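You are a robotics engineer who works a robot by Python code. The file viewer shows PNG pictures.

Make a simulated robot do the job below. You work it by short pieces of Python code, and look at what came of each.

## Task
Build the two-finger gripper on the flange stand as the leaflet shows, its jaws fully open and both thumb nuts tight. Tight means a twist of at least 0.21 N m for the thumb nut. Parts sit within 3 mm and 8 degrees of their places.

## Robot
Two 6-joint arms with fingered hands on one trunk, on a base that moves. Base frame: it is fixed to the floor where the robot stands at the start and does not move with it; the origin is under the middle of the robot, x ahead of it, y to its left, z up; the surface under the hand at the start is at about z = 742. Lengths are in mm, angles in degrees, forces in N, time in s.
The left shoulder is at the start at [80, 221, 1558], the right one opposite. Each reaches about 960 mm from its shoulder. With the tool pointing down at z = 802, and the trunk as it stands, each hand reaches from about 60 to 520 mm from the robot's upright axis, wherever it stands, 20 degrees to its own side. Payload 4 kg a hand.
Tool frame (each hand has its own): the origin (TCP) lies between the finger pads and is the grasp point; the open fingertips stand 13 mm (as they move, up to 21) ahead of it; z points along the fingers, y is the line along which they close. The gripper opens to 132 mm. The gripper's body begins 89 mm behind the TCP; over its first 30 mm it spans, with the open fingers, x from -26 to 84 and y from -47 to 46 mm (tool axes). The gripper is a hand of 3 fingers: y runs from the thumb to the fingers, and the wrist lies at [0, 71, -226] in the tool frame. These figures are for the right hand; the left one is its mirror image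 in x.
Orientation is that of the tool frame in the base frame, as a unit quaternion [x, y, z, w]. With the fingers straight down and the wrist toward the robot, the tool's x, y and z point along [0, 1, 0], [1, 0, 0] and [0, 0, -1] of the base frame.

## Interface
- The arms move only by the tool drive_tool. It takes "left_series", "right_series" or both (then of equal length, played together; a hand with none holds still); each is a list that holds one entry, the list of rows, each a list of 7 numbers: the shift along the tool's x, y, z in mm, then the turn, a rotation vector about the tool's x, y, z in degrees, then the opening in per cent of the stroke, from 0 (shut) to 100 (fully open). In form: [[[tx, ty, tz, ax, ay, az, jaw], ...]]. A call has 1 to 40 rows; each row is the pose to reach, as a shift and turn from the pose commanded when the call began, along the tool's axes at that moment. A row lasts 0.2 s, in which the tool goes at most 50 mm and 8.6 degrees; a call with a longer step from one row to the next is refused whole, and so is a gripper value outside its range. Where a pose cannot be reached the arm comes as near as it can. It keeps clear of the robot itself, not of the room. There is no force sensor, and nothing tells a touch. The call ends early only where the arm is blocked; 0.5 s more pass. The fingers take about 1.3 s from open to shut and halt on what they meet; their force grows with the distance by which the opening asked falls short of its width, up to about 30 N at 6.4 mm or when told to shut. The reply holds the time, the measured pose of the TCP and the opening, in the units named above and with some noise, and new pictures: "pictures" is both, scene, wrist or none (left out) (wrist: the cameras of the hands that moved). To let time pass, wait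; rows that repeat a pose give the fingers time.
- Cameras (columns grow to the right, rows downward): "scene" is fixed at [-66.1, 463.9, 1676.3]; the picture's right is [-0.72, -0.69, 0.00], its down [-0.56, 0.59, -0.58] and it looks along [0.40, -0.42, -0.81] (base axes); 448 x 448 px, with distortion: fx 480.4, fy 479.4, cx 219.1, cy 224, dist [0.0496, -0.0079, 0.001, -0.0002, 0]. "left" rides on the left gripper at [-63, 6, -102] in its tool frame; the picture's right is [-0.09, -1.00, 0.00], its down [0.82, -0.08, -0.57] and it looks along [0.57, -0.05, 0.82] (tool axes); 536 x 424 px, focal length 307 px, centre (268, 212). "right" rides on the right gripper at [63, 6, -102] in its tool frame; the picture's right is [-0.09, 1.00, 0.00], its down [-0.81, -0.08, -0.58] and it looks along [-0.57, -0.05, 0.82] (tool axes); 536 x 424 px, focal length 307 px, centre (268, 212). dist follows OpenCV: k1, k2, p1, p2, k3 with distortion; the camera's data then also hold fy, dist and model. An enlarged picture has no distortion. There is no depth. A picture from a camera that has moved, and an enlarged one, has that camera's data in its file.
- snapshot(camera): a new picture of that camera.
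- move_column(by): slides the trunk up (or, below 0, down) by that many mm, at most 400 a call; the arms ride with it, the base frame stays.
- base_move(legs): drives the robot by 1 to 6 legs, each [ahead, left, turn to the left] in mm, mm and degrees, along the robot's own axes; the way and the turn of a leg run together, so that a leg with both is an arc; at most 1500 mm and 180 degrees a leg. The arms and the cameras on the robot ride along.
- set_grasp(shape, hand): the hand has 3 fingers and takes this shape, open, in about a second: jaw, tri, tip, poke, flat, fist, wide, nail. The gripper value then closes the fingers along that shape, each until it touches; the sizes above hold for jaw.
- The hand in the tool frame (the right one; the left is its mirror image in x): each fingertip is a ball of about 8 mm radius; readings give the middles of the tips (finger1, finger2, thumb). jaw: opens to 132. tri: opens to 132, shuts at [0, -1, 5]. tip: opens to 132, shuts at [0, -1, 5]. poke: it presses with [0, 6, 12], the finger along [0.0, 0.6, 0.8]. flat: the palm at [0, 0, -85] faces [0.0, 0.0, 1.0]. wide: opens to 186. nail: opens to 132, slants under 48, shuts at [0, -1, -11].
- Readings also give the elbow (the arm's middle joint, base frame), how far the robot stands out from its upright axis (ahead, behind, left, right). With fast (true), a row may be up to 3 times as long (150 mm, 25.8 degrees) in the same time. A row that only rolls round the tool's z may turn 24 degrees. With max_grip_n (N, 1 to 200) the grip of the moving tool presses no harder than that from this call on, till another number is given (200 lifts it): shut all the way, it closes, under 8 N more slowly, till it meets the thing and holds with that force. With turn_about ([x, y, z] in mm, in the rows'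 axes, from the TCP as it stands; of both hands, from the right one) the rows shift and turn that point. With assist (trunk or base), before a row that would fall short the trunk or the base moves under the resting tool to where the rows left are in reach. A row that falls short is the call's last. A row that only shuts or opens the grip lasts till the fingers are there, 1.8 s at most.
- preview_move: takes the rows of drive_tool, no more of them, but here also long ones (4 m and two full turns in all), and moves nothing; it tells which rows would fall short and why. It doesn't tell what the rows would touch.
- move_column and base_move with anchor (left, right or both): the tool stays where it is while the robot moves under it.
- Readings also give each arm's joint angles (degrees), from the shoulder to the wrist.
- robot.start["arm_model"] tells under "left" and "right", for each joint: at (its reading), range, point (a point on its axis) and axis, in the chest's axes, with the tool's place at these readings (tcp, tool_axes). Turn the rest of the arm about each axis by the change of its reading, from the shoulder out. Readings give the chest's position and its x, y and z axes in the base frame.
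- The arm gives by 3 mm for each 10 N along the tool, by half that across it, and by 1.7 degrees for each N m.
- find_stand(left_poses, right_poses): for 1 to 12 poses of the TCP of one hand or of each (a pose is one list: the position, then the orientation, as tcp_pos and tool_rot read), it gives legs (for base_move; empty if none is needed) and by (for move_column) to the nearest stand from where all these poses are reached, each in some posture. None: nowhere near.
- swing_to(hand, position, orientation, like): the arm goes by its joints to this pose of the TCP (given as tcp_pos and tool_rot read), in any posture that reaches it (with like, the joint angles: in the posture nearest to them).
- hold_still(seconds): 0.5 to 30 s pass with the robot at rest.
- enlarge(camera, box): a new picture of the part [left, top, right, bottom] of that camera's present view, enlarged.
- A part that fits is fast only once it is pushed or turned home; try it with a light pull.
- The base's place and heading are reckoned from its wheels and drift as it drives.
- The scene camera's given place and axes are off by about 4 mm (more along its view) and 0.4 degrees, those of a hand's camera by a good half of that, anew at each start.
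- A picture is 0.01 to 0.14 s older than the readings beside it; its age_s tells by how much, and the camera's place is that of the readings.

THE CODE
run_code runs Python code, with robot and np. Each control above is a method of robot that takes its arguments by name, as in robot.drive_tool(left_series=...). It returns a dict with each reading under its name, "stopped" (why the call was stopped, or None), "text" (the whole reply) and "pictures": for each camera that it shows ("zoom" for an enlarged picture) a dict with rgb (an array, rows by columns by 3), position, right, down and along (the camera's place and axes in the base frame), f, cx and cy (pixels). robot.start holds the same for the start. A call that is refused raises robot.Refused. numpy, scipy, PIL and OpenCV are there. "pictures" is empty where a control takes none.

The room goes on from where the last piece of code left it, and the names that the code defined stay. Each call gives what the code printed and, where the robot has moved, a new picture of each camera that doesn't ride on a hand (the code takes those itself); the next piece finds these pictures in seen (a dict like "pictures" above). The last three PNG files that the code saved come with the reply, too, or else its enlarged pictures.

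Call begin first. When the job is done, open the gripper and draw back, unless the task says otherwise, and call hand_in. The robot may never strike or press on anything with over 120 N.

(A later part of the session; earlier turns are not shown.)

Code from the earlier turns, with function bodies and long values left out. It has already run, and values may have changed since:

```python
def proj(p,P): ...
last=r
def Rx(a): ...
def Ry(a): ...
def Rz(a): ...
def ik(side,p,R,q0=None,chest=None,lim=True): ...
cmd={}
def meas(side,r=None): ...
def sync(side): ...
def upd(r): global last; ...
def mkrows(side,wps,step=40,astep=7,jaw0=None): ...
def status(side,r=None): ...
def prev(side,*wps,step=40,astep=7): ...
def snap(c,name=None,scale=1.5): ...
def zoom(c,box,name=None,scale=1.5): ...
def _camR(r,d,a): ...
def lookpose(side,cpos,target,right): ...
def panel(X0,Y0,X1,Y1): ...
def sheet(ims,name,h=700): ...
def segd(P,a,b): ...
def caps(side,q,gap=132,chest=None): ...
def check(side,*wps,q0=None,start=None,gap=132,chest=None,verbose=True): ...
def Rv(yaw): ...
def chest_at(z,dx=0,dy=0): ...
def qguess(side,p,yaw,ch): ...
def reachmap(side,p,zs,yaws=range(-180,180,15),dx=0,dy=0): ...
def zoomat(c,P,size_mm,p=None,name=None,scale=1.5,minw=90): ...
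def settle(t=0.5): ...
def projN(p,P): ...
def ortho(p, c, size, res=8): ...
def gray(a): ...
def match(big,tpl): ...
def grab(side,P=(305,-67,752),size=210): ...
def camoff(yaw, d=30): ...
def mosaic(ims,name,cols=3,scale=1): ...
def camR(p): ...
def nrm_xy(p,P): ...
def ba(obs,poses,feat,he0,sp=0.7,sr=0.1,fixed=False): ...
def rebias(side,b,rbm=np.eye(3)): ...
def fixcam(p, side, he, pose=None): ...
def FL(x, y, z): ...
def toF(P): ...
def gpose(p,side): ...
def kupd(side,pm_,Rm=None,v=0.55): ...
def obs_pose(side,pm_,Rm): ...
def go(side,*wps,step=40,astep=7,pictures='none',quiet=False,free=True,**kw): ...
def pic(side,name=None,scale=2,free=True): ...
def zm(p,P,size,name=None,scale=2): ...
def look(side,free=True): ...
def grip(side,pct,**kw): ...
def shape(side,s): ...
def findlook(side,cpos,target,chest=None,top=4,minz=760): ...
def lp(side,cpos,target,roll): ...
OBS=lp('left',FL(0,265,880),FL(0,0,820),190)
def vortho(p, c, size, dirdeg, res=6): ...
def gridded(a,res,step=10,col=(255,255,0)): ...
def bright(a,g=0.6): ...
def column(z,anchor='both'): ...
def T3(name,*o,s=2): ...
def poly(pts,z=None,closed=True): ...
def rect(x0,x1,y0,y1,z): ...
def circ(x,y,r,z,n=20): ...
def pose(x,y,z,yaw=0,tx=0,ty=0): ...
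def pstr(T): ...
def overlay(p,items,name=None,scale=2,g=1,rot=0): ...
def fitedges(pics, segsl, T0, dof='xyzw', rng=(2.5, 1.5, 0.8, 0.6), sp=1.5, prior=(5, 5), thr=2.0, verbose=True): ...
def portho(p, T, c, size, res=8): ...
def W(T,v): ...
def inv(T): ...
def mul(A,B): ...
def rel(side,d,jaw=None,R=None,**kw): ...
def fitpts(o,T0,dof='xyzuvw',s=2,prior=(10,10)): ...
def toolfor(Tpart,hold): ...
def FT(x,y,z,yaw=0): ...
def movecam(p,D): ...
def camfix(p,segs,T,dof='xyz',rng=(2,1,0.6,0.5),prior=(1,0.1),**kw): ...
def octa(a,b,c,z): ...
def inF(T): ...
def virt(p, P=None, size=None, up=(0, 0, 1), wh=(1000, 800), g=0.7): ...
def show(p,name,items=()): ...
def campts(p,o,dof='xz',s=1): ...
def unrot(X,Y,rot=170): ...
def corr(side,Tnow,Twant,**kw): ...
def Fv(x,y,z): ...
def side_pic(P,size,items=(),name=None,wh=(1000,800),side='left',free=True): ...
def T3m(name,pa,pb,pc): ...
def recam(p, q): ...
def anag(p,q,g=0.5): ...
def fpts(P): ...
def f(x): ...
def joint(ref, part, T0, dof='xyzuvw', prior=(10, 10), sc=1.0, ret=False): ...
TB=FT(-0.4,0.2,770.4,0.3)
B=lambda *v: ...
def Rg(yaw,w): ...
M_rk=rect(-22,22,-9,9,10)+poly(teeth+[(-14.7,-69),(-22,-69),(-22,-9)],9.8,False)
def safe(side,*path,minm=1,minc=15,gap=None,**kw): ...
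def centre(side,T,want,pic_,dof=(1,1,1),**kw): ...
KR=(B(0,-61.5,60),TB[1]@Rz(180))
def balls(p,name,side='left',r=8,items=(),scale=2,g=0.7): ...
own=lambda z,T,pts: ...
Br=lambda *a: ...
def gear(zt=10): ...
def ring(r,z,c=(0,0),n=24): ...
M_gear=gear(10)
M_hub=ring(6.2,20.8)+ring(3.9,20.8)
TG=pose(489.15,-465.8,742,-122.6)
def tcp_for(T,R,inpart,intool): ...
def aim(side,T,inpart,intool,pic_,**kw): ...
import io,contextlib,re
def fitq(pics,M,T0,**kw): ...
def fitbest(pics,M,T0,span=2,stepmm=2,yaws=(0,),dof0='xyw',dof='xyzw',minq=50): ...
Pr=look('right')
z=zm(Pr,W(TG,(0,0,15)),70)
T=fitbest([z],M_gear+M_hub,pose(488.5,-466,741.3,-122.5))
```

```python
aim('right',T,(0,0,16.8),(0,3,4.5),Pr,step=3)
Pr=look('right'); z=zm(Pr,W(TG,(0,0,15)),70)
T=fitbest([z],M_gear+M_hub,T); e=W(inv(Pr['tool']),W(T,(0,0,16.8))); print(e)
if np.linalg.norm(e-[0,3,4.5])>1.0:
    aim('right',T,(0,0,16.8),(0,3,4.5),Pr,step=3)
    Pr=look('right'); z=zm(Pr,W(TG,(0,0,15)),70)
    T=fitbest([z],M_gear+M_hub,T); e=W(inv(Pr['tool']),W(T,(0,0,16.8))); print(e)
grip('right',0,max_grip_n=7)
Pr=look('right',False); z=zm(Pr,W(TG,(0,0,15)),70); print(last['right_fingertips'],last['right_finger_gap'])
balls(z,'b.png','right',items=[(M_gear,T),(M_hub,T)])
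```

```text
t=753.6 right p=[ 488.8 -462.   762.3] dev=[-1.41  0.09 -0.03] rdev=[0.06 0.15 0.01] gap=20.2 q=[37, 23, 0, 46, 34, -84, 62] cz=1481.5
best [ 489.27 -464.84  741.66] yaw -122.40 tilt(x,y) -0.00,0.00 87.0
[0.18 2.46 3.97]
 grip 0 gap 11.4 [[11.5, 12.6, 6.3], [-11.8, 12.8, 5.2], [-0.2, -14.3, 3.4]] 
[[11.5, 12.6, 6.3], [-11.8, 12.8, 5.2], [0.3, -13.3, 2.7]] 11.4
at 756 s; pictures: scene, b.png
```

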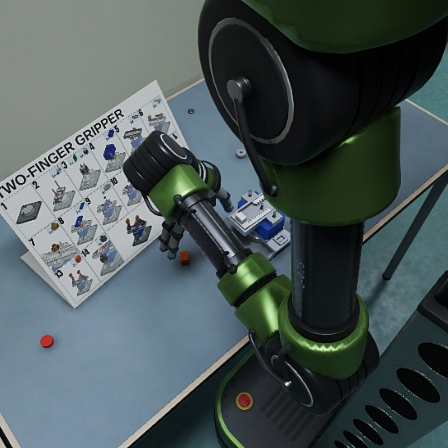

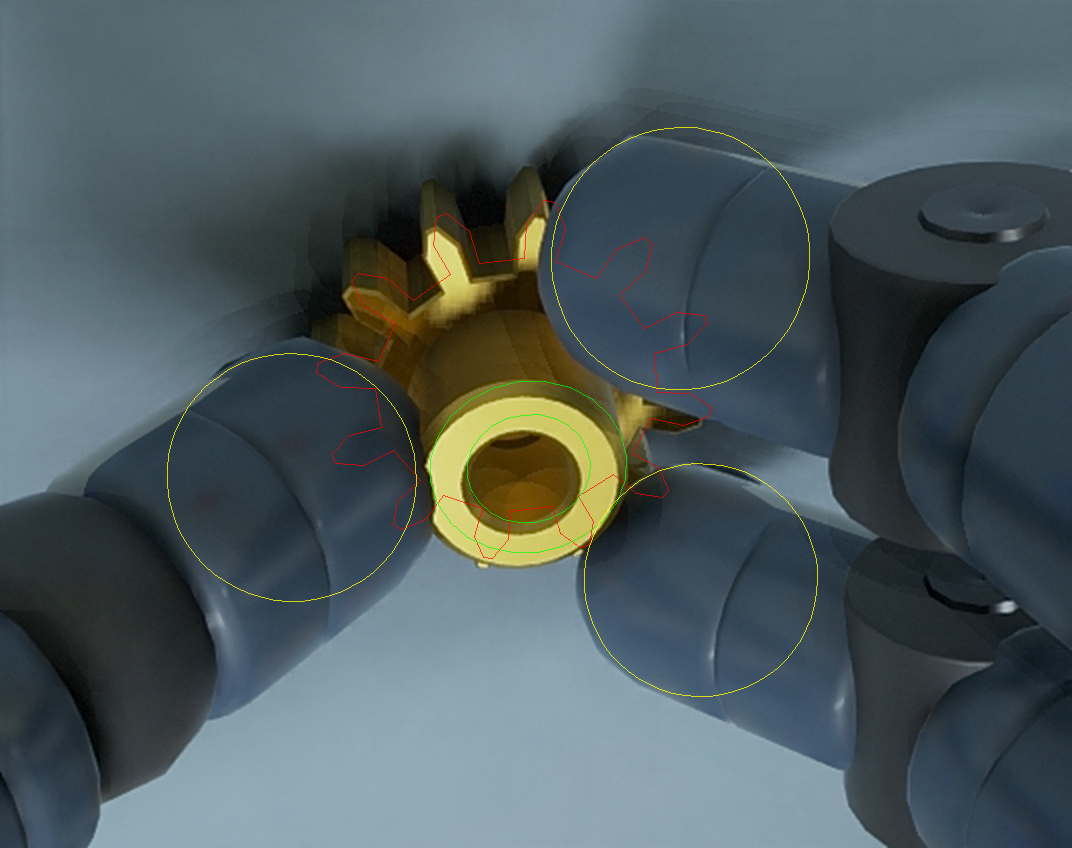

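```python
rel('right',(0,0,8),step=3,free=False)
Pr=look('right'); z=zm(Pr,W(Pr['tool'],(0,2,6)),70); balls(z,'a.png','right'); print(last['right_fingertips'],last['right_finger_gap'])
upd(robot.hold_still(seconds=3))
Pr=look('right'); z=zm(Pr,W(Pr['tool'],(0,2,6)),70); balls(z,'b.png','right'); print(last['right_fingertips'],last['right_finger_gap'])
```

```text
t=757.0 right p=[ 489.2 -459.9  770.7] dev=[-0.74  2.28  0.45] rdev=[-0.09 -0.09  0.02] gap=9.4 q=[37, 22, 0, 49, 34, -85, 64] cz=1481.5
[[12.6, 10.3, 4.8], [-11.3, 8.4, 4.2], [0.1, -12.2, 3.6]] 8.2
[[12.5, 9.5, 6.2], [-12.2, 10.0, 5.2], [0.1, -12.2, 3.6]] 7.2
at 761 s; pictures: scene, a.png, b.png
```

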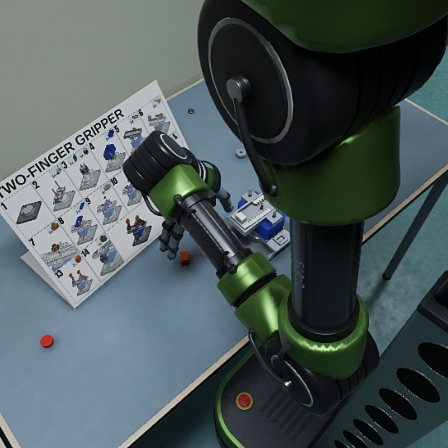

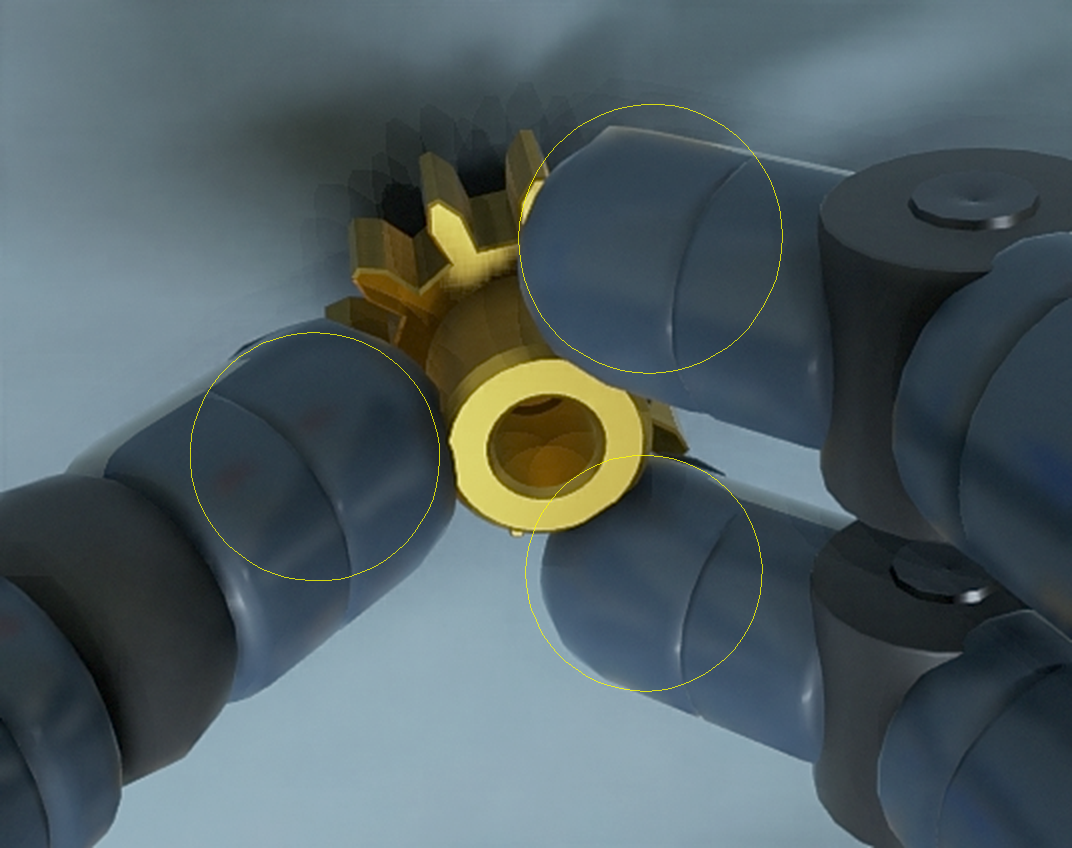

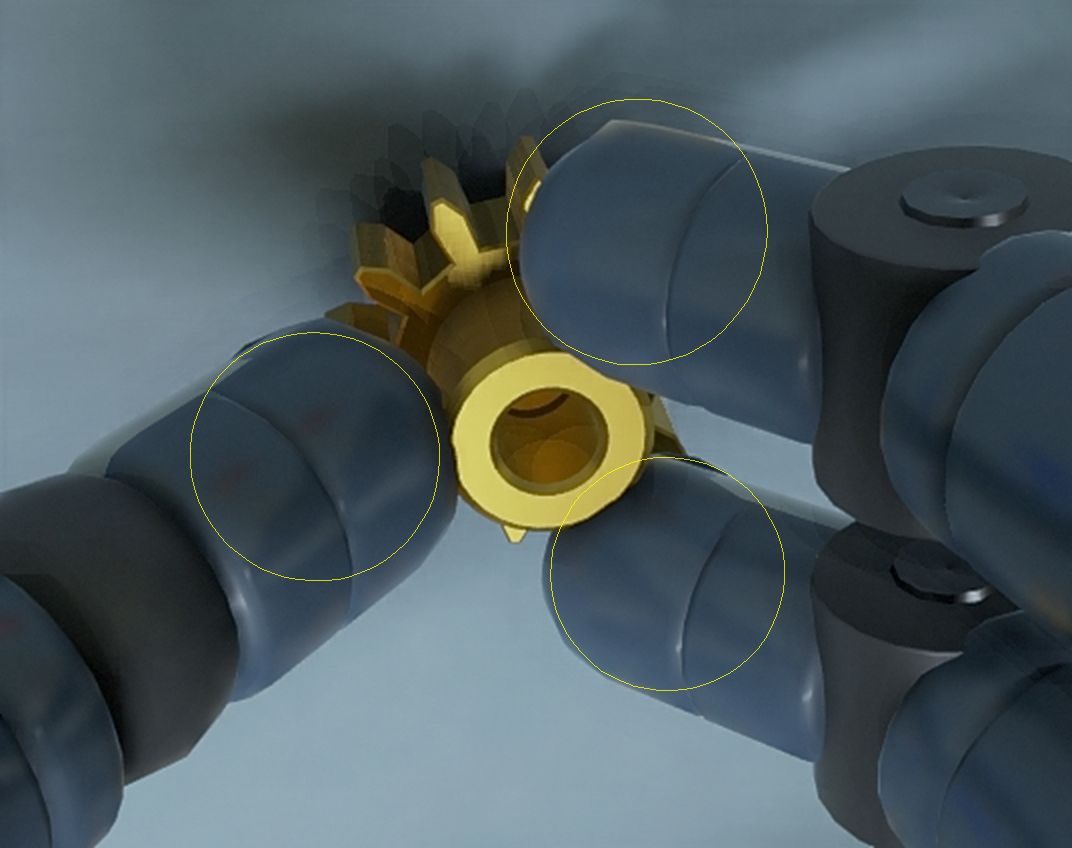

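```python
upd(robot.hold_still(seconds=2.5))
Pr=look('right'); z=zm(Pr,W(Pr['tool'],(0,2,6)),70); balls(z,'a.png','right'); print(last['right_fingertips'],last['right_finger_gap'])
upd(robot.hold_still(seconds=2.5))
Pr=look('right'); z=zm(Pr,W(Pr['tool'],(0,2,6)),70); balls(z,'b.png','right'); print(last['right_fingertips'],last['right_finger_gap'])
```

```text
[[12.5, 9.5, 6.2], [-12.2, 10.0, 5.2], [0.7, -12.1, 2.7]] 6.6
[[12.5, 9.5, 6.2], [-12.2, 10.0, 5.2], [0.7, -12.1, 2.7]] 6.6
at 767 s; pictures: scene, a.png, b.png
```

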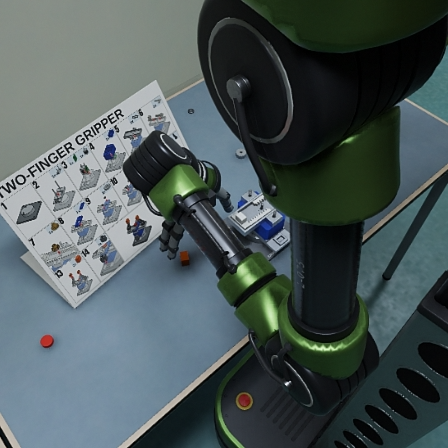

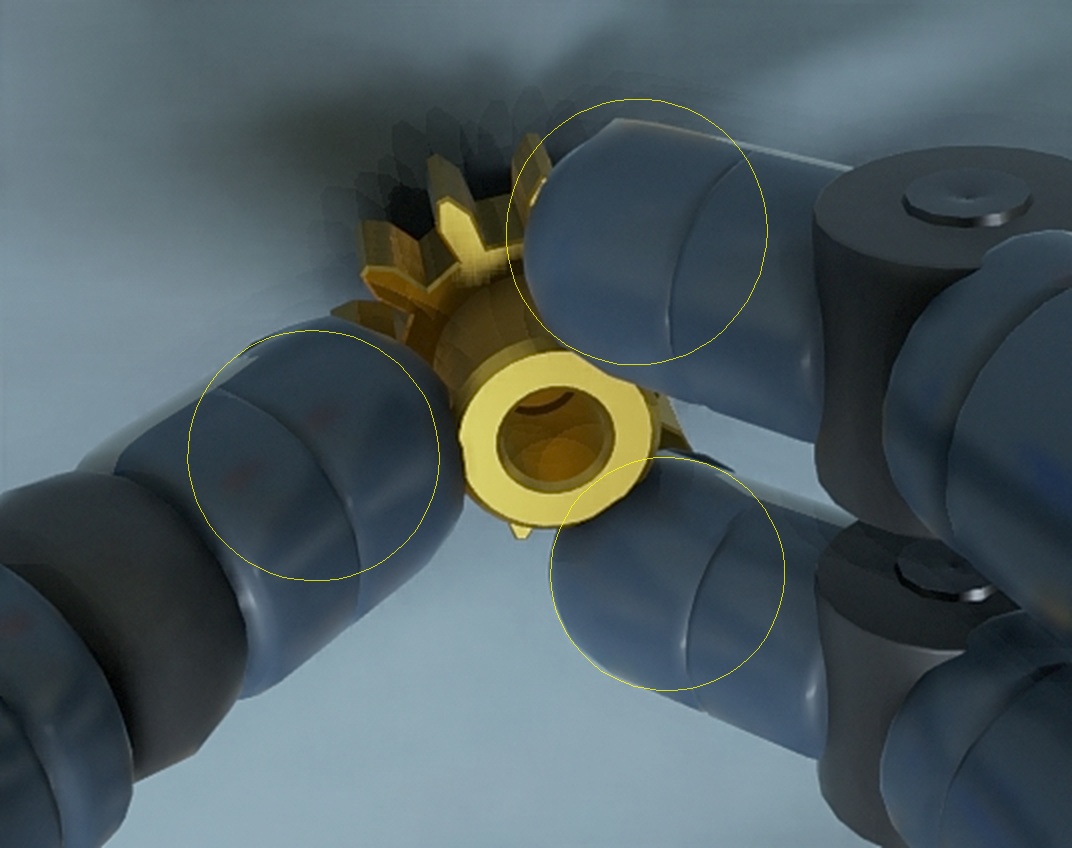

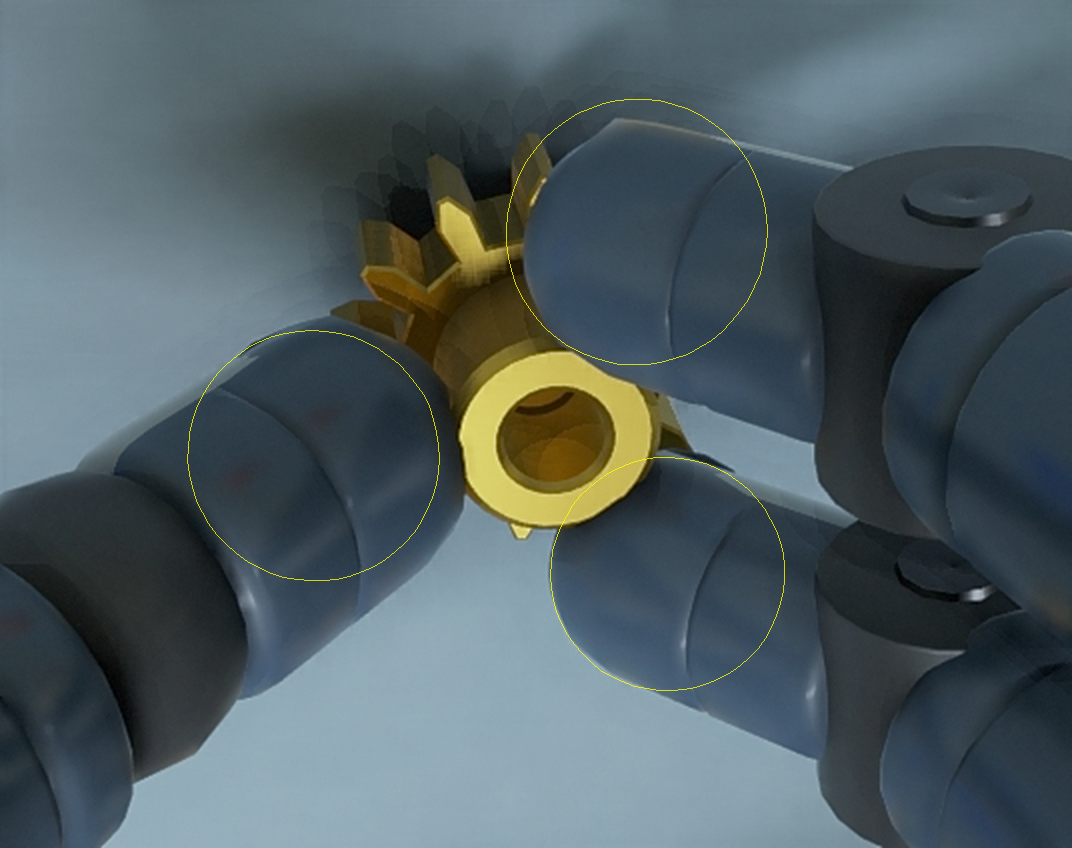

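```python
tip=lambda k,z_,r_=13.5:(r_*np.cos(np.radians(30*k)),r_*np.sin(np.radians(30*k)),z_)
T0=(W(Pr['tool'],(0,0,21)),TG[1])
T=fitpts([(z,(0,0,20.8),(556,439)),(z,tip(4,10),(441,202)),(z,tip(5,10),(364,272)),(z,tip(9,10),(521,538)),(z,tip(4,1.5),(433,156)),(z,tip(5,1.5),(362,222)),(z,tip(3,1.5),(531,133))],T0,prior=(10,20))
M_gv=[s_ for i,s_ in enumerate(M_gear) if 23<=i<=35 or 55<=i<=57]
T=fitedges([z],M_gv+M_hub,T,dof='xyzuvw',rng=(0.8,0.6,0.6)); HG=mul(inv(Pr['tool']),T); print(HG)
overlay(z,[(M_gear,T),(M_hub,T)],'b.png',g=0.7)
Tt=toolfor((B(0,0,100),Rz(-2.9)@TB[1]@Rz(-120)),HG); print(Tt, np.degrees(np.arctan2(Tt[1][1,1],Tt[1][0,1])))
```

```text
pts [ 489.39 -463.82  747.34] yaw -117.23 tilt(x,y) 3.48,0.24 res [0.11 0.13 0.06 0.1  0.02 0.23 0.1 ]
fit [ 489.28 -463.86  747.28] yaw -117.69 tilt(x,y) 3.47,0.11 inliers ['93%']
(array([ 0.16,  0.8 , 23.03]), array([[-0.17,  0.98,  0.02],
       [ 0.98,  0.17,  0.13],
       [ 0.12,  0.04, -0.99]]))
(array([312.08, -60.81, 893.14]), array([[ 0.89, -0.46, -0.04],
       [-0.46, -0.88, -0.12],
       [ 0.02,  0.13, -0.99]])) -117.75634984060586
at 767 s; pictures: b.png
```

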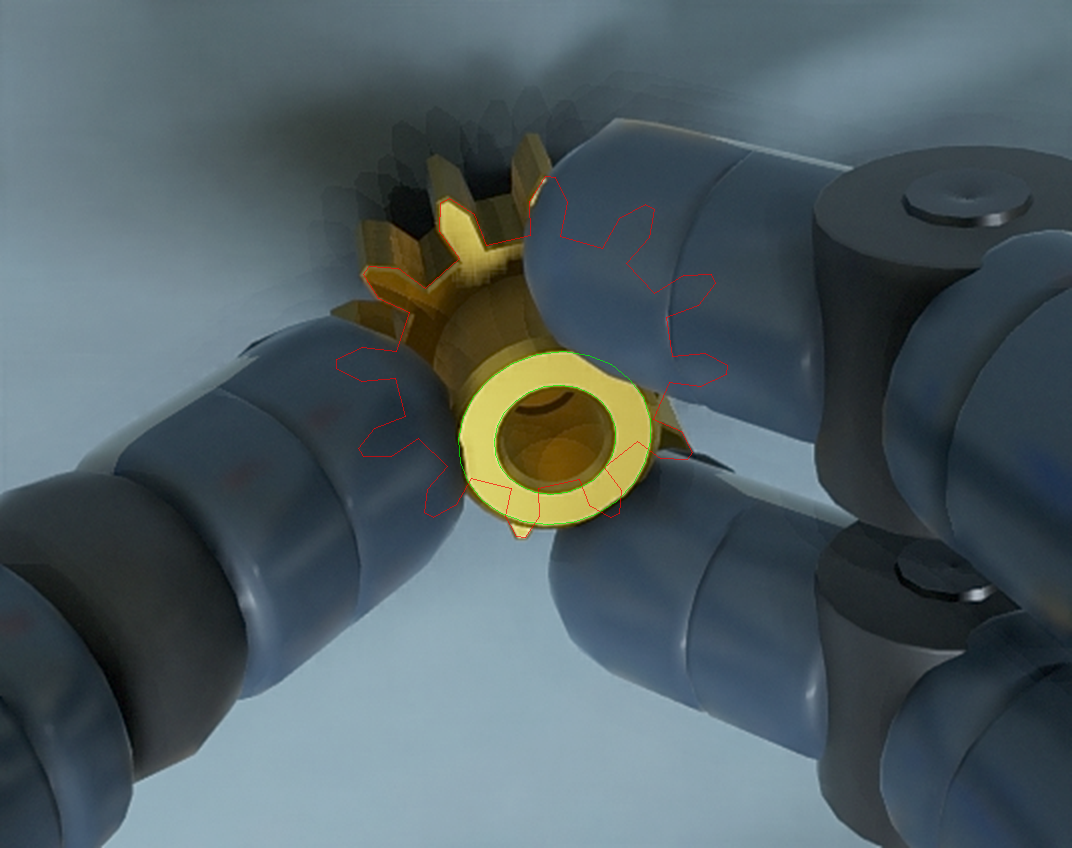

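```python
safe('right',(cmd['right'][0]+[0,0,110],),((400,-300,905),Tt[1]),step=25,astep=5)
column(1590)
res=findlook('left',B(-50,200,135),B(0,0,75))
```

```text
t=770.9 right p=[ 400.9 -299.4  905.3] dev=[0.9 0.6 0.3] rdev=[0.15 0.3  0.31] gap=6.6 q=[21, -9, 0, 111, 33, -96, 101] cz=1480.6
column [1.0, -0.4, 1584.9] None []
t=773.4 left p=[322.7 114.6 928.9] dev=[-0.18  0.5  -1.05] rdev=[0.   0.   0.06] gap=130.2 q=[-8, -19, 0, 105, 40, -85, 90] cz=1584.6
t=773.4 right p=[ 401.  -299.   905.2] dev=[1.  1.  0.2] rdev=[-0.28  0.04  0.2 ] gap=5.9 q=[21, -9, 0, 93, 33, -81, 92] cz=1584.6
  roll,margin,lowz,leaf,q,tcp (75, 33, 776, 95, [-1, 9, 0, 39, 36, -82, -121], [290.0, 24.0, 873.0])
  roll,margin,lowz,leaf,q,tcp (90, 37, 778, 122, [-3, 1, 0, 56, 33, -78, -124], [290.0, 25.0, 871.0])
  roll,margin,lowz,leaf,q,tcp (105, 44, 786, 139, [-6, -6, 0, 69, 30, -71, -128], [290.0, 25.0, 870.0])
  roll,margin,lowz,leaf,q,tcp (120, 39, 797, 127, [-9, -11, 0, 78, 28, -62, -133], [291.0, 26.0, 869.0])
  roll,margin,lowz,leaf,q,tcp (135, 34, 808, 122, [-12, -17, 0, 85, 26, -51, -138], [292.0, 26.0, 867.0])
  roll,margin,lowz,leaf,q,tcp (150, 28, 823, 122, [-16, -21, 0, 89, 24, -38, -144], [293.0, 27.0, 867.0])
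  roll,margin,lowz,leaf,q,tcp (165, 21, 840, 129, [-21, -25, 0, 90, 25, -22, -151], [295.0, 27.0, 866.0])
  roll,margin,lowz,leaf,q,tcp (180, 6, 840, 141, [-26, -28, 0, 89, 33, -6, -166], [296.0, 27.0, 866.0])
  roll,margin,lowz,leaf,q,tcp (255, 3, 775, 177, [-26, -14, 0, 40, 161, -83, 6], [302.0, 27.0, 871.0])
at 773 s; pictures: scene
```

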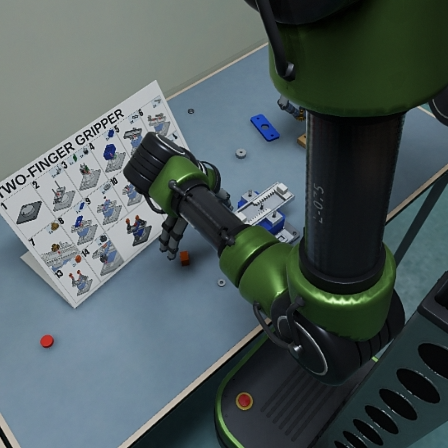

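```python
OBS2=(OBS[0]+Fv(-55,0,22),OBS[1])
safe('left',(OBS2[0]+[0,20,40],OBS2[1]),OBS2)
RG=Rz(-2.9)@TB[1]@Rz(-120)
Tt=toolfor((B(0,0,90),RG),HG)
safe('right',(Tt[0]+[10,-60,35],Tt[1]),(Tt[0]+[0,0,25],Tt[1]),Tt,step=20,astep=5)
Pr=look('right'); T=mul(Pr['tool'],HG); z=zm(Pr,B(0,0,88),70)
T,q_=fitq([z],M_gv+M_hub,T,dof='xyzuvw',rng=(1.2,0.8,0.6)); print(inF(T),q_)
M_sh=ring(2,75.5,n=12)+ring(3,74.5,n=12)
overlay(z,[(M_gear+M_hub,T),(M_sh,TB),(M_rk,KR)],'b.png',g=0.7)
u=side_pic(B(0,0,85),70,[(M_gear+M_hub,T),(M_sh,TB)],'a.png',side='left')
```

```text
Traceback (most recent call last):
  File "code182", line 2, in <module>
    safe('left',(OBS2[0]+[0,20,40],OBS2[1]),OBS2)
    ~~~~^^^^^^^^^^^^^^^^^^^^^^^^^^^^^^^^^^^^^^^^^
  File "code116", line 15, in safe
    if 'fall short' in t: raise RuntimeError('NOT RUN: %s %s'%(t.split('\n')[0],[(round(a),round(b),round(c)) for a,b,c in o]))
                          ^^^^^^^^^^^^^^^^^^^^^^^^^^^^^^^^^^^^^^^^^^^^^^^^^^^^^^^^^^^^^^^^^^^^^^^^^^^^^^^^^^^^^^^^^^^^^^^^^^^^^
RuntimeError: NOT RUN: left hand would fall short: row 11, 12, 13, 14, 15 (row 11: the arm would meet the robot's body; short by 3.0 mm and 4.0 degrees; another posture of the arm reaches the last pose; with assist the robot looks for a place from which the rows are in reach) [(33, 183, 0), (38, 171, 0)]
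at 773 s; pictures: scene
```

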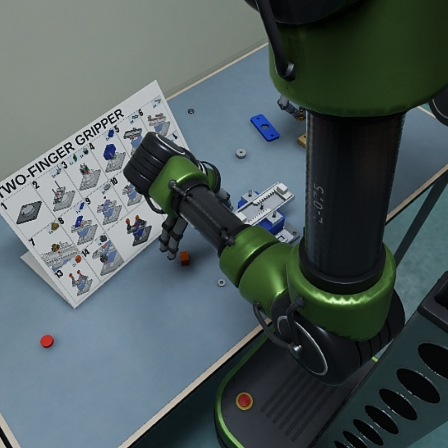

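```python
OBS2=(OBS[0]+Fv(-25,0,30),OBS[1])
safe('left',(OBS2[0]+[0,20,25],OBS2[1]),OBS2)
RG=Rz(-2.9)@TB[1]@Rz(-120)
Tt=toolfor((B(0,0,90),RG),HG)
safe('right',(Tt[0]+[10,-60,35],Tt[1]),(Tt[0]+[0,0,25],Tt[1]),Tt,step=20,astep=5)
Pr=look('right'); T=mul(Pr['tool'],HG); z=zm(Pr,B(0,0,88),70)
T,q_=fitq([z],M_gv+M_hub,T,dof='xyzuvw',rng=(1.2,0.8,0.6)); print(inF(T),q_)
M_sh=ring(2,75.5,n=12)+ring(3,74.5,n=12)
overlay(z,[(M_gear+M_hub,T),(M_sh,TB),(M_rk,KR)],'b.png',g=0.7)
u=side_pic(B(0,0,85),70,[(M_gear+M_hub,T),(M_sh,TB)],'a.png',side='left')
```

```text
t=776.7 left p=[301.2  85.2 880.4] dev=[ 0.39 -1.09  2.78] rdev=[ 0.04 -0.12  0.14] gap=130.2 q=[13, -26, 0, 86, 82, -51, 115] cz=1584.7
t=780.3 right p=[310.1 -61.2 883.5] dev=[-1.98 -0.39  0.36] rdev=[0.22 0.14 0.07] gap=6.1 q=[-31, -19, 0, 98, 20, -52, 139] cz=1584.8
F: [ -1.78  -0.27 860.1 ] yaw -122.67 tilt(x,y) 0.25,0.36 89.0
at 781 s; pictures: scene, b.png, a.png
```

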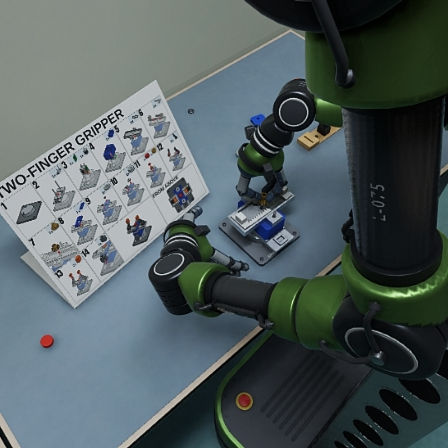

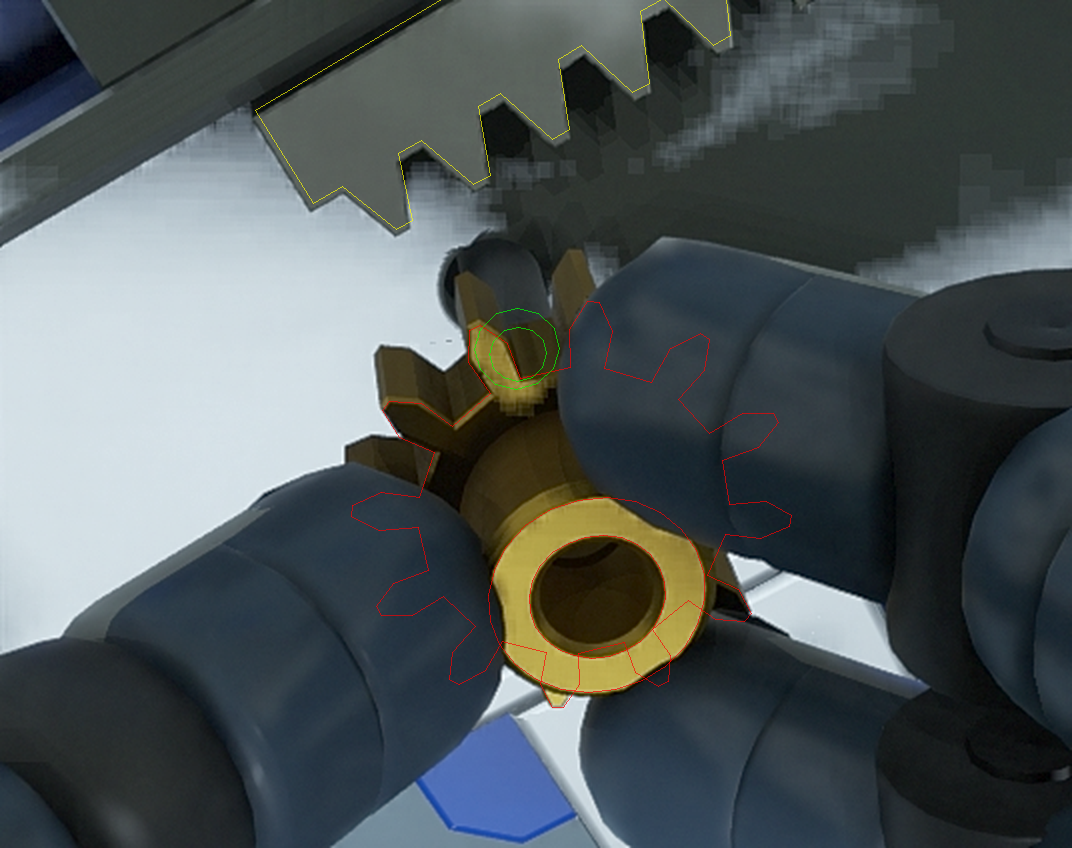

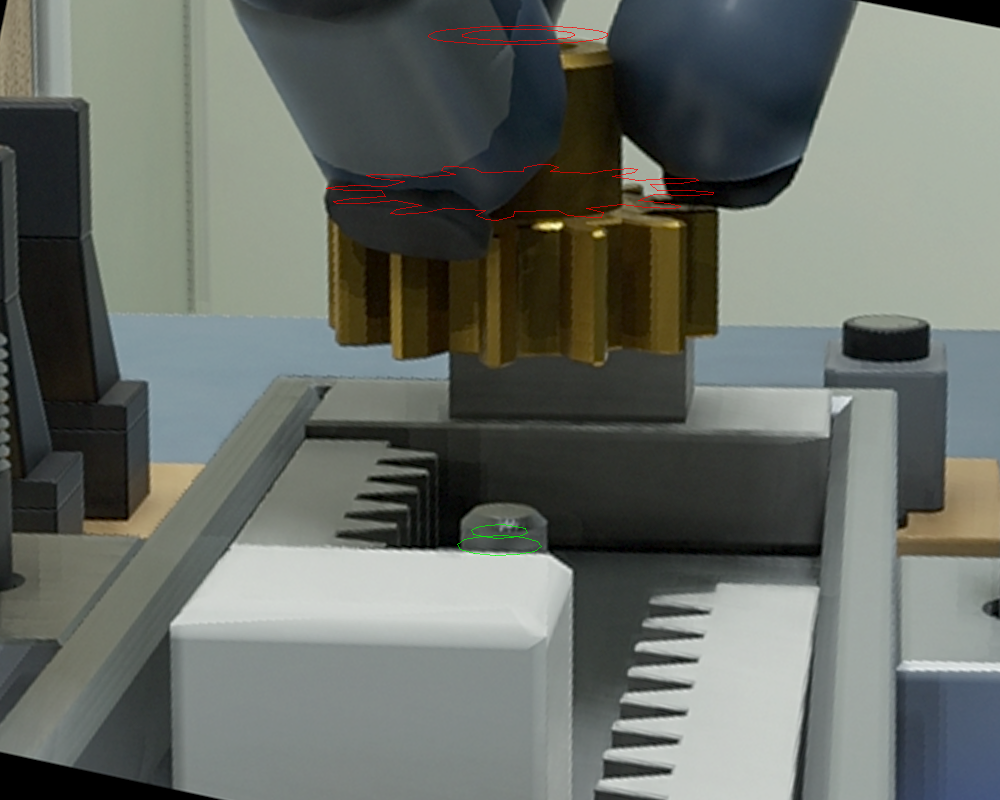

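```python
HG=mul(inv(Pr['tool']),T)
GP=[(0,0,20.8),tip(4,10),tip(5,10),tip(9,10),(6.2,0,20.8),(-6.2,0,20.8)]
def tipsobs(u,T): return [(k,np.round(proj(u,W(T,tip(k,0.3,13.3))))) for k in range(12)]
print(tipsobs(u,T))
refo=[(z,2,B(22.3,7.85,69),(254,116)),(z,2,B(15,7.85,69),(310,210)),(z,2,B(10.45,3.1,69),(403,230)),(z,2,B(10.45,-3,69),(483,186)),(z,2,B(10.4,-9.3,69),(563,141)),(z,2,B(10.3,-21.9,69),(724,50))]
refu=[(u,1,B(-22,-6.7,69),(817,587)),(u,1,B(-14.7,-6.7,69),(716,585)),(u,1,B(-10.1,-1.9,69),(650,598)),(u,1,B(0,0,76.5),(504,509))]
part=own(z,T,GP)+[(u,1,tip(7,0.3,13.3),(495,367)),(u,1,tip(8,0.3,13.3),(597,366)),(u,1,tip(6,0.3,13.3),(398,360)),(u,1,tip(8,10,13.3),(600,233)),(u,1,tip(9,10,13.3),(676,221)),(u,1,tip(9,0.3,13.3),(677,354))]
T2=joint(refo+refu,part,T,sc=1.5); print(pstr(mul(inv(TB),T2)))
```

```text
[(0, array([633., 302.])), (1, array([545., 297.])), (2, array([451., 299.])), (3, array([374., 309.])), (4, array([333., 325.])), (5, array([341., 343.])), (6, array([399., 357.])), (7, array([493., 364.])), (8, array([596., 361.])), (9, array([675., 350.])), (10, array([710., 333.])), (11, array([694., 315.]))]
F: [ -1.42  -0.09 858.55] yaw -122.55 tilt(x,y) 0.26,-0.02 | cams [[0.4, 0.1, -1.3], [0.4, 0.8, -1.1]] | res [0.0, 0.2, 0.1, 0.2, 0.2, 0.1, 0.0, 0.0, 0.2, 0.6, 0.0, 0.1, 0.1, 0.1, 0.0, 0.1, 0.2, 0.1, 0.2, 0.6, 0.4, 0.1]
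[-1.03 -0.29 88.15] yaw -122.85 tilt(x,y) 0.26,-0.03
at 781 s; pictures: none, as the robot has not moved
```

```python
corr('right',T2,(B(0,0.1,78.5),RG),step=2.5)
def gearlook():
    global Pr,z,u,T
    Pr=look('right',False); T=mul(Pr['tool'],HG); z=zm(Pr,W(T,(4,0,8)),60)
    T,q_=fitq([z],M_gv+M_hub,T,dof='xyzuvw',rng=(1.2,0.8,0.6)); print(inF(T),q_, 'in hand',pstr(mul(inv(HG),mul(inv(Pr['tool']),T))))
    overlay(z,[],'b.png',g=0.7)
    u=side_pic(B(0,0,76),50,[],'a.png',side='left')
gearlook()
```

```text
t=782.5 right p=[312.1 -63.1 874.4] dev=[ 0.13 -2.16  0.49] rdev=[ 0.01 -0.18  0.19] gap=6.1 q=[-31, -19, 0, 96, 20, -50, 139] cz=1584.7
F: [  1.26  -3.65 850.33] yaw -123.36 tilt(x,y) 0.39,0.72 87.0 in hand [ 0.03 -0.41 -0.17] yaw -0.64 tilt(x,y) -0.88,-0.01
at 783 s; pictures: scene, b.png, a.png
```

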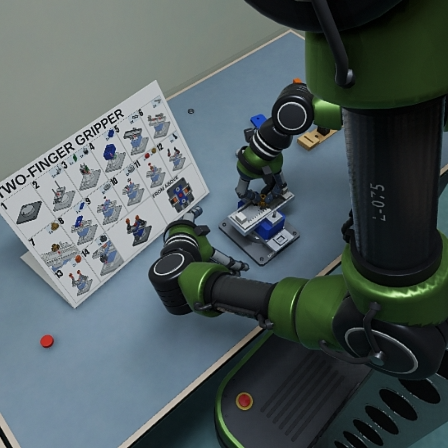

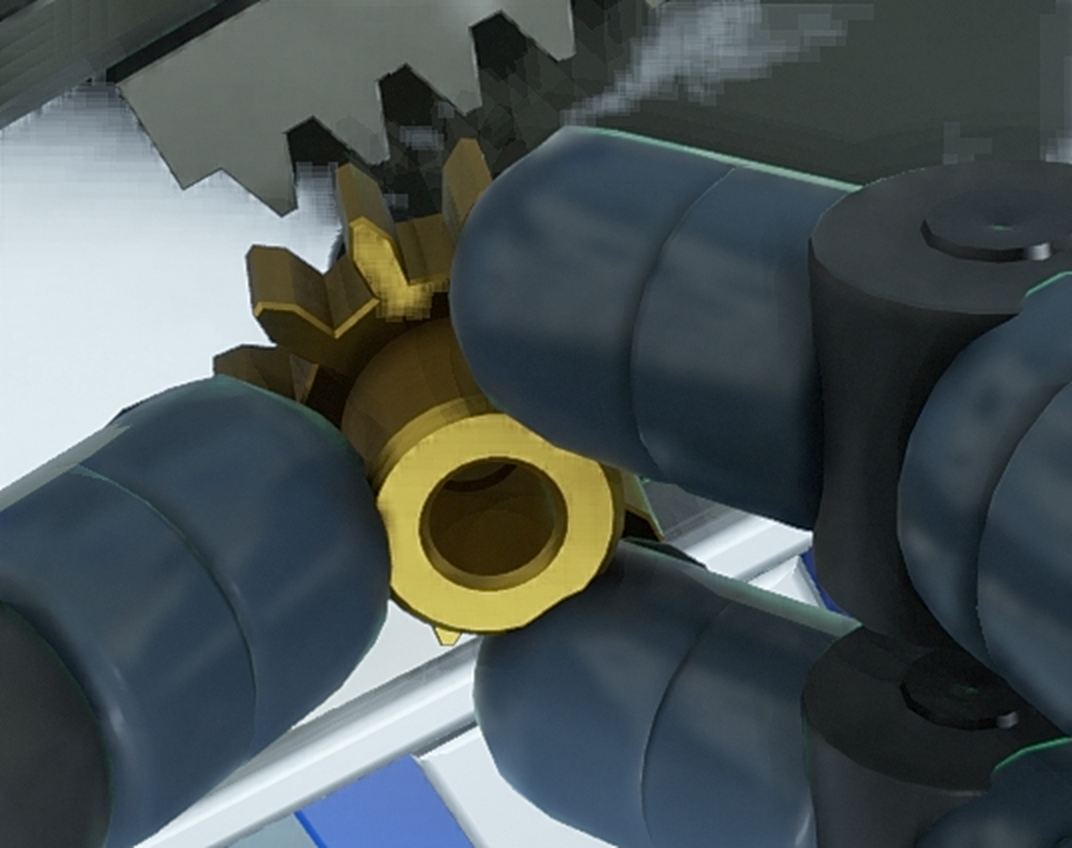

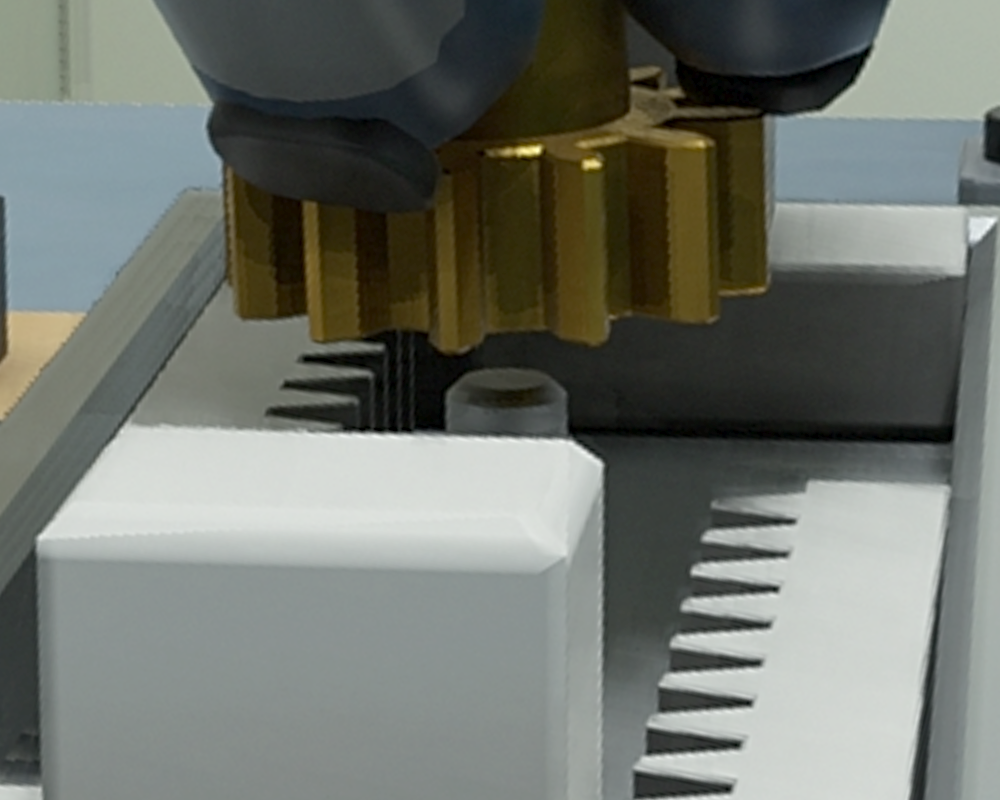

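```python
RO=[B(22.3,7.85,69),B(15,7.85,69),B(10.45,3.1,69),B(10.45,-3,69),B(10.4,-9.3,69),B(10.35,-15.6,69)]
RU=[B(-22,-6.7,69),B(-14.7,-6.7,69),B(-10.1,-1.9,69),B(0,0,76.5)]
GU=[tip(6,0.3,13.3),tip(7,0.3,13.3),tip(8,0.3,13.3),tip(9,0.3,13.3),tip(8,10,13.3),tip(9,10,13.3)]
def gfit(ro,ru,gu):
    ref=[(z,2,a,b) for a,b in zip(RO,ro) if b]+[(u,1,a,b) for a,b in zip(RU,ru) if b]
    part=own(z,T,GP)+[(u,1,a,b) for a,b in zip(GU,gu) if b]
    T2=joint(ref,part,T,sc=2); print(pstr(mul(inv(TB),T2))); return T2
T2=gfit([(117,85),(184,190),(288,214),(378,165),(471,111),(567,61)],[(948,488),(806,481),(713,502),(507,379)],[(316,342),(451,354),(596,346),(712,323),(593,159),(708,143)])
```

```text
F: [  0.61  -1.25 849.69] yaw -123.14 tilt(x,y) 0.27,1.00 | cams [[-0.1, 2.4, -0.2], [0.5, 0.7, -1.2]] | res [0.0, 0.0, 0.2, 0.1, 0.1, 0.3, 0.1, 0.1, 0.1, 0.8, 0.0, 0.1, 0.1, 0.1, 0.0, 0.0, 0.3, 0.1, 0.2, 0.4, 0.4, 0.5]
[ 1.01 -1.46 79.29] yaw -123.44 tilt(x,y) 0.27,1.00
at 783 s; pictures: none, as the robot has not moved
```

```python
HG=mul(inv(Pr['tool']),T)
corr('right',T2,(B(0,0.1,77.6),RG),step=2.5,free=False)
gearlook()
```

```text
t=784.4 right p=[311.4 -60.5 873.7] dev=[ 0.72 -0.64  1.35] rdev=[ 0.01 -0.13  0.04] gap=6.8 q=[-32, -19, 0, 96, 19, -49, 140] cz=1584.7
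F: [ -0.63  -0.81 849.53] yaw -123.75 tilt(x,y) -1.05,0.86 85.0 in hand [ 0.18 -0.04  0.43] yaw -0.82 tilt(x,y) -0.19,-1.51
at 785 s; pictures: scene, b.png, a.png
```

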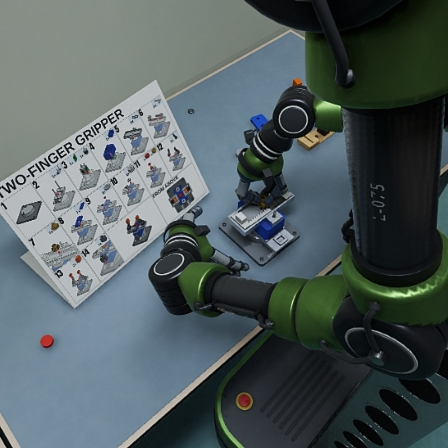

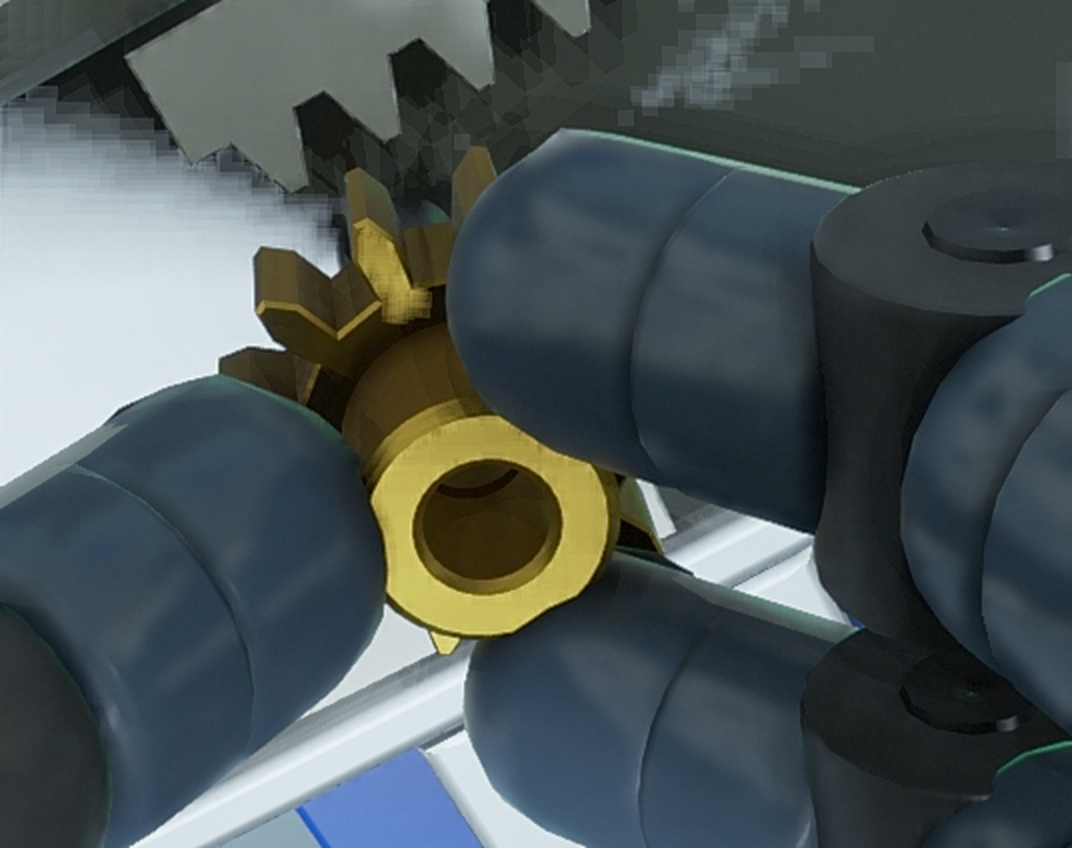

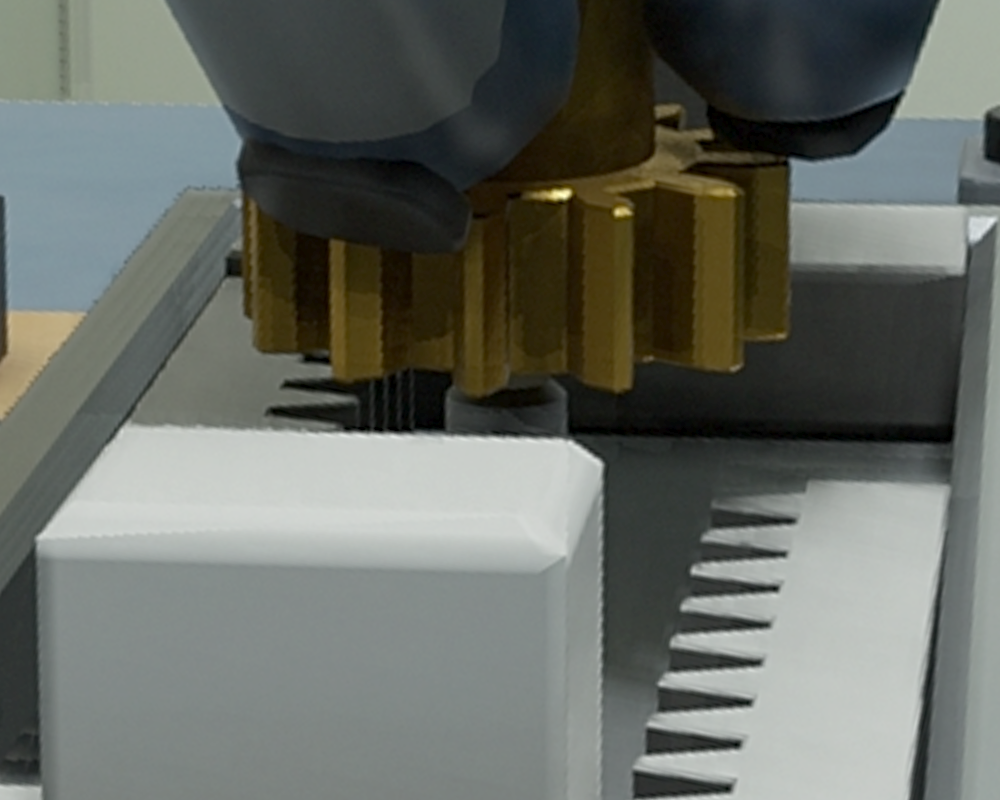

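```python
T2=gfit([(124,58),(193,165),(297,191),(392,141),(486,88),(583,35)],[(948,488),(806,481),(713,502),(507,379)],[(340,382),(480,396),(621,393),(736,372),(623,205),(733,190)])
```

```text
F: [ -0.87   0.1  848.16] yaw -123.61 tilt(x,y) -1.05,0.43 | cams [[-0.2, 0.9, -1.2], [0.5, 1.2, -1.0]] | res [0.1, 0.0, 0.3, 0.1, 0.1, 0.2, 0.1, 0.1, 0.1, 0.7, 0.1, 0.1, 0.1, 0.1, 0.0, 0.1, 0.4, 0.2, 0.1, 0.2, 0.4, 0.6]
[-0.47 -0.09 77.76] yaw -123.91 tilt(x,y) -1.05,0.44
at 785 s; pictures: none, as the robot has not moved
```

```python
HG=mul(inv(Pr['tool']),T)
corr('right',T2,(B(0,0.05,77.3),RG),free=False,quiet=True)
rel('right',(0,0,-4.3),step=1.0,free=False)
gearlook()
```

```text
t=787.1 right p=[311.8 -60.  867.4] dev=[ 0.93  0.19 -0.26] rdev=[ 0.07 -0.04  0.02] gap=5.4 q=[-31, -19, 0, 95, 22, -48, 136] cz=1584.7
F: [ -0.56  -0.44 843.  ] yaw -121.83 tilt(x,y) -1.88,-0.53 85.0 in hand [ 0.77  0.62 -0.55] yaw 0.97 tilt(x,y) 1.92,-0.99
at 788 s; pictures: scene, b.png, a.png
```

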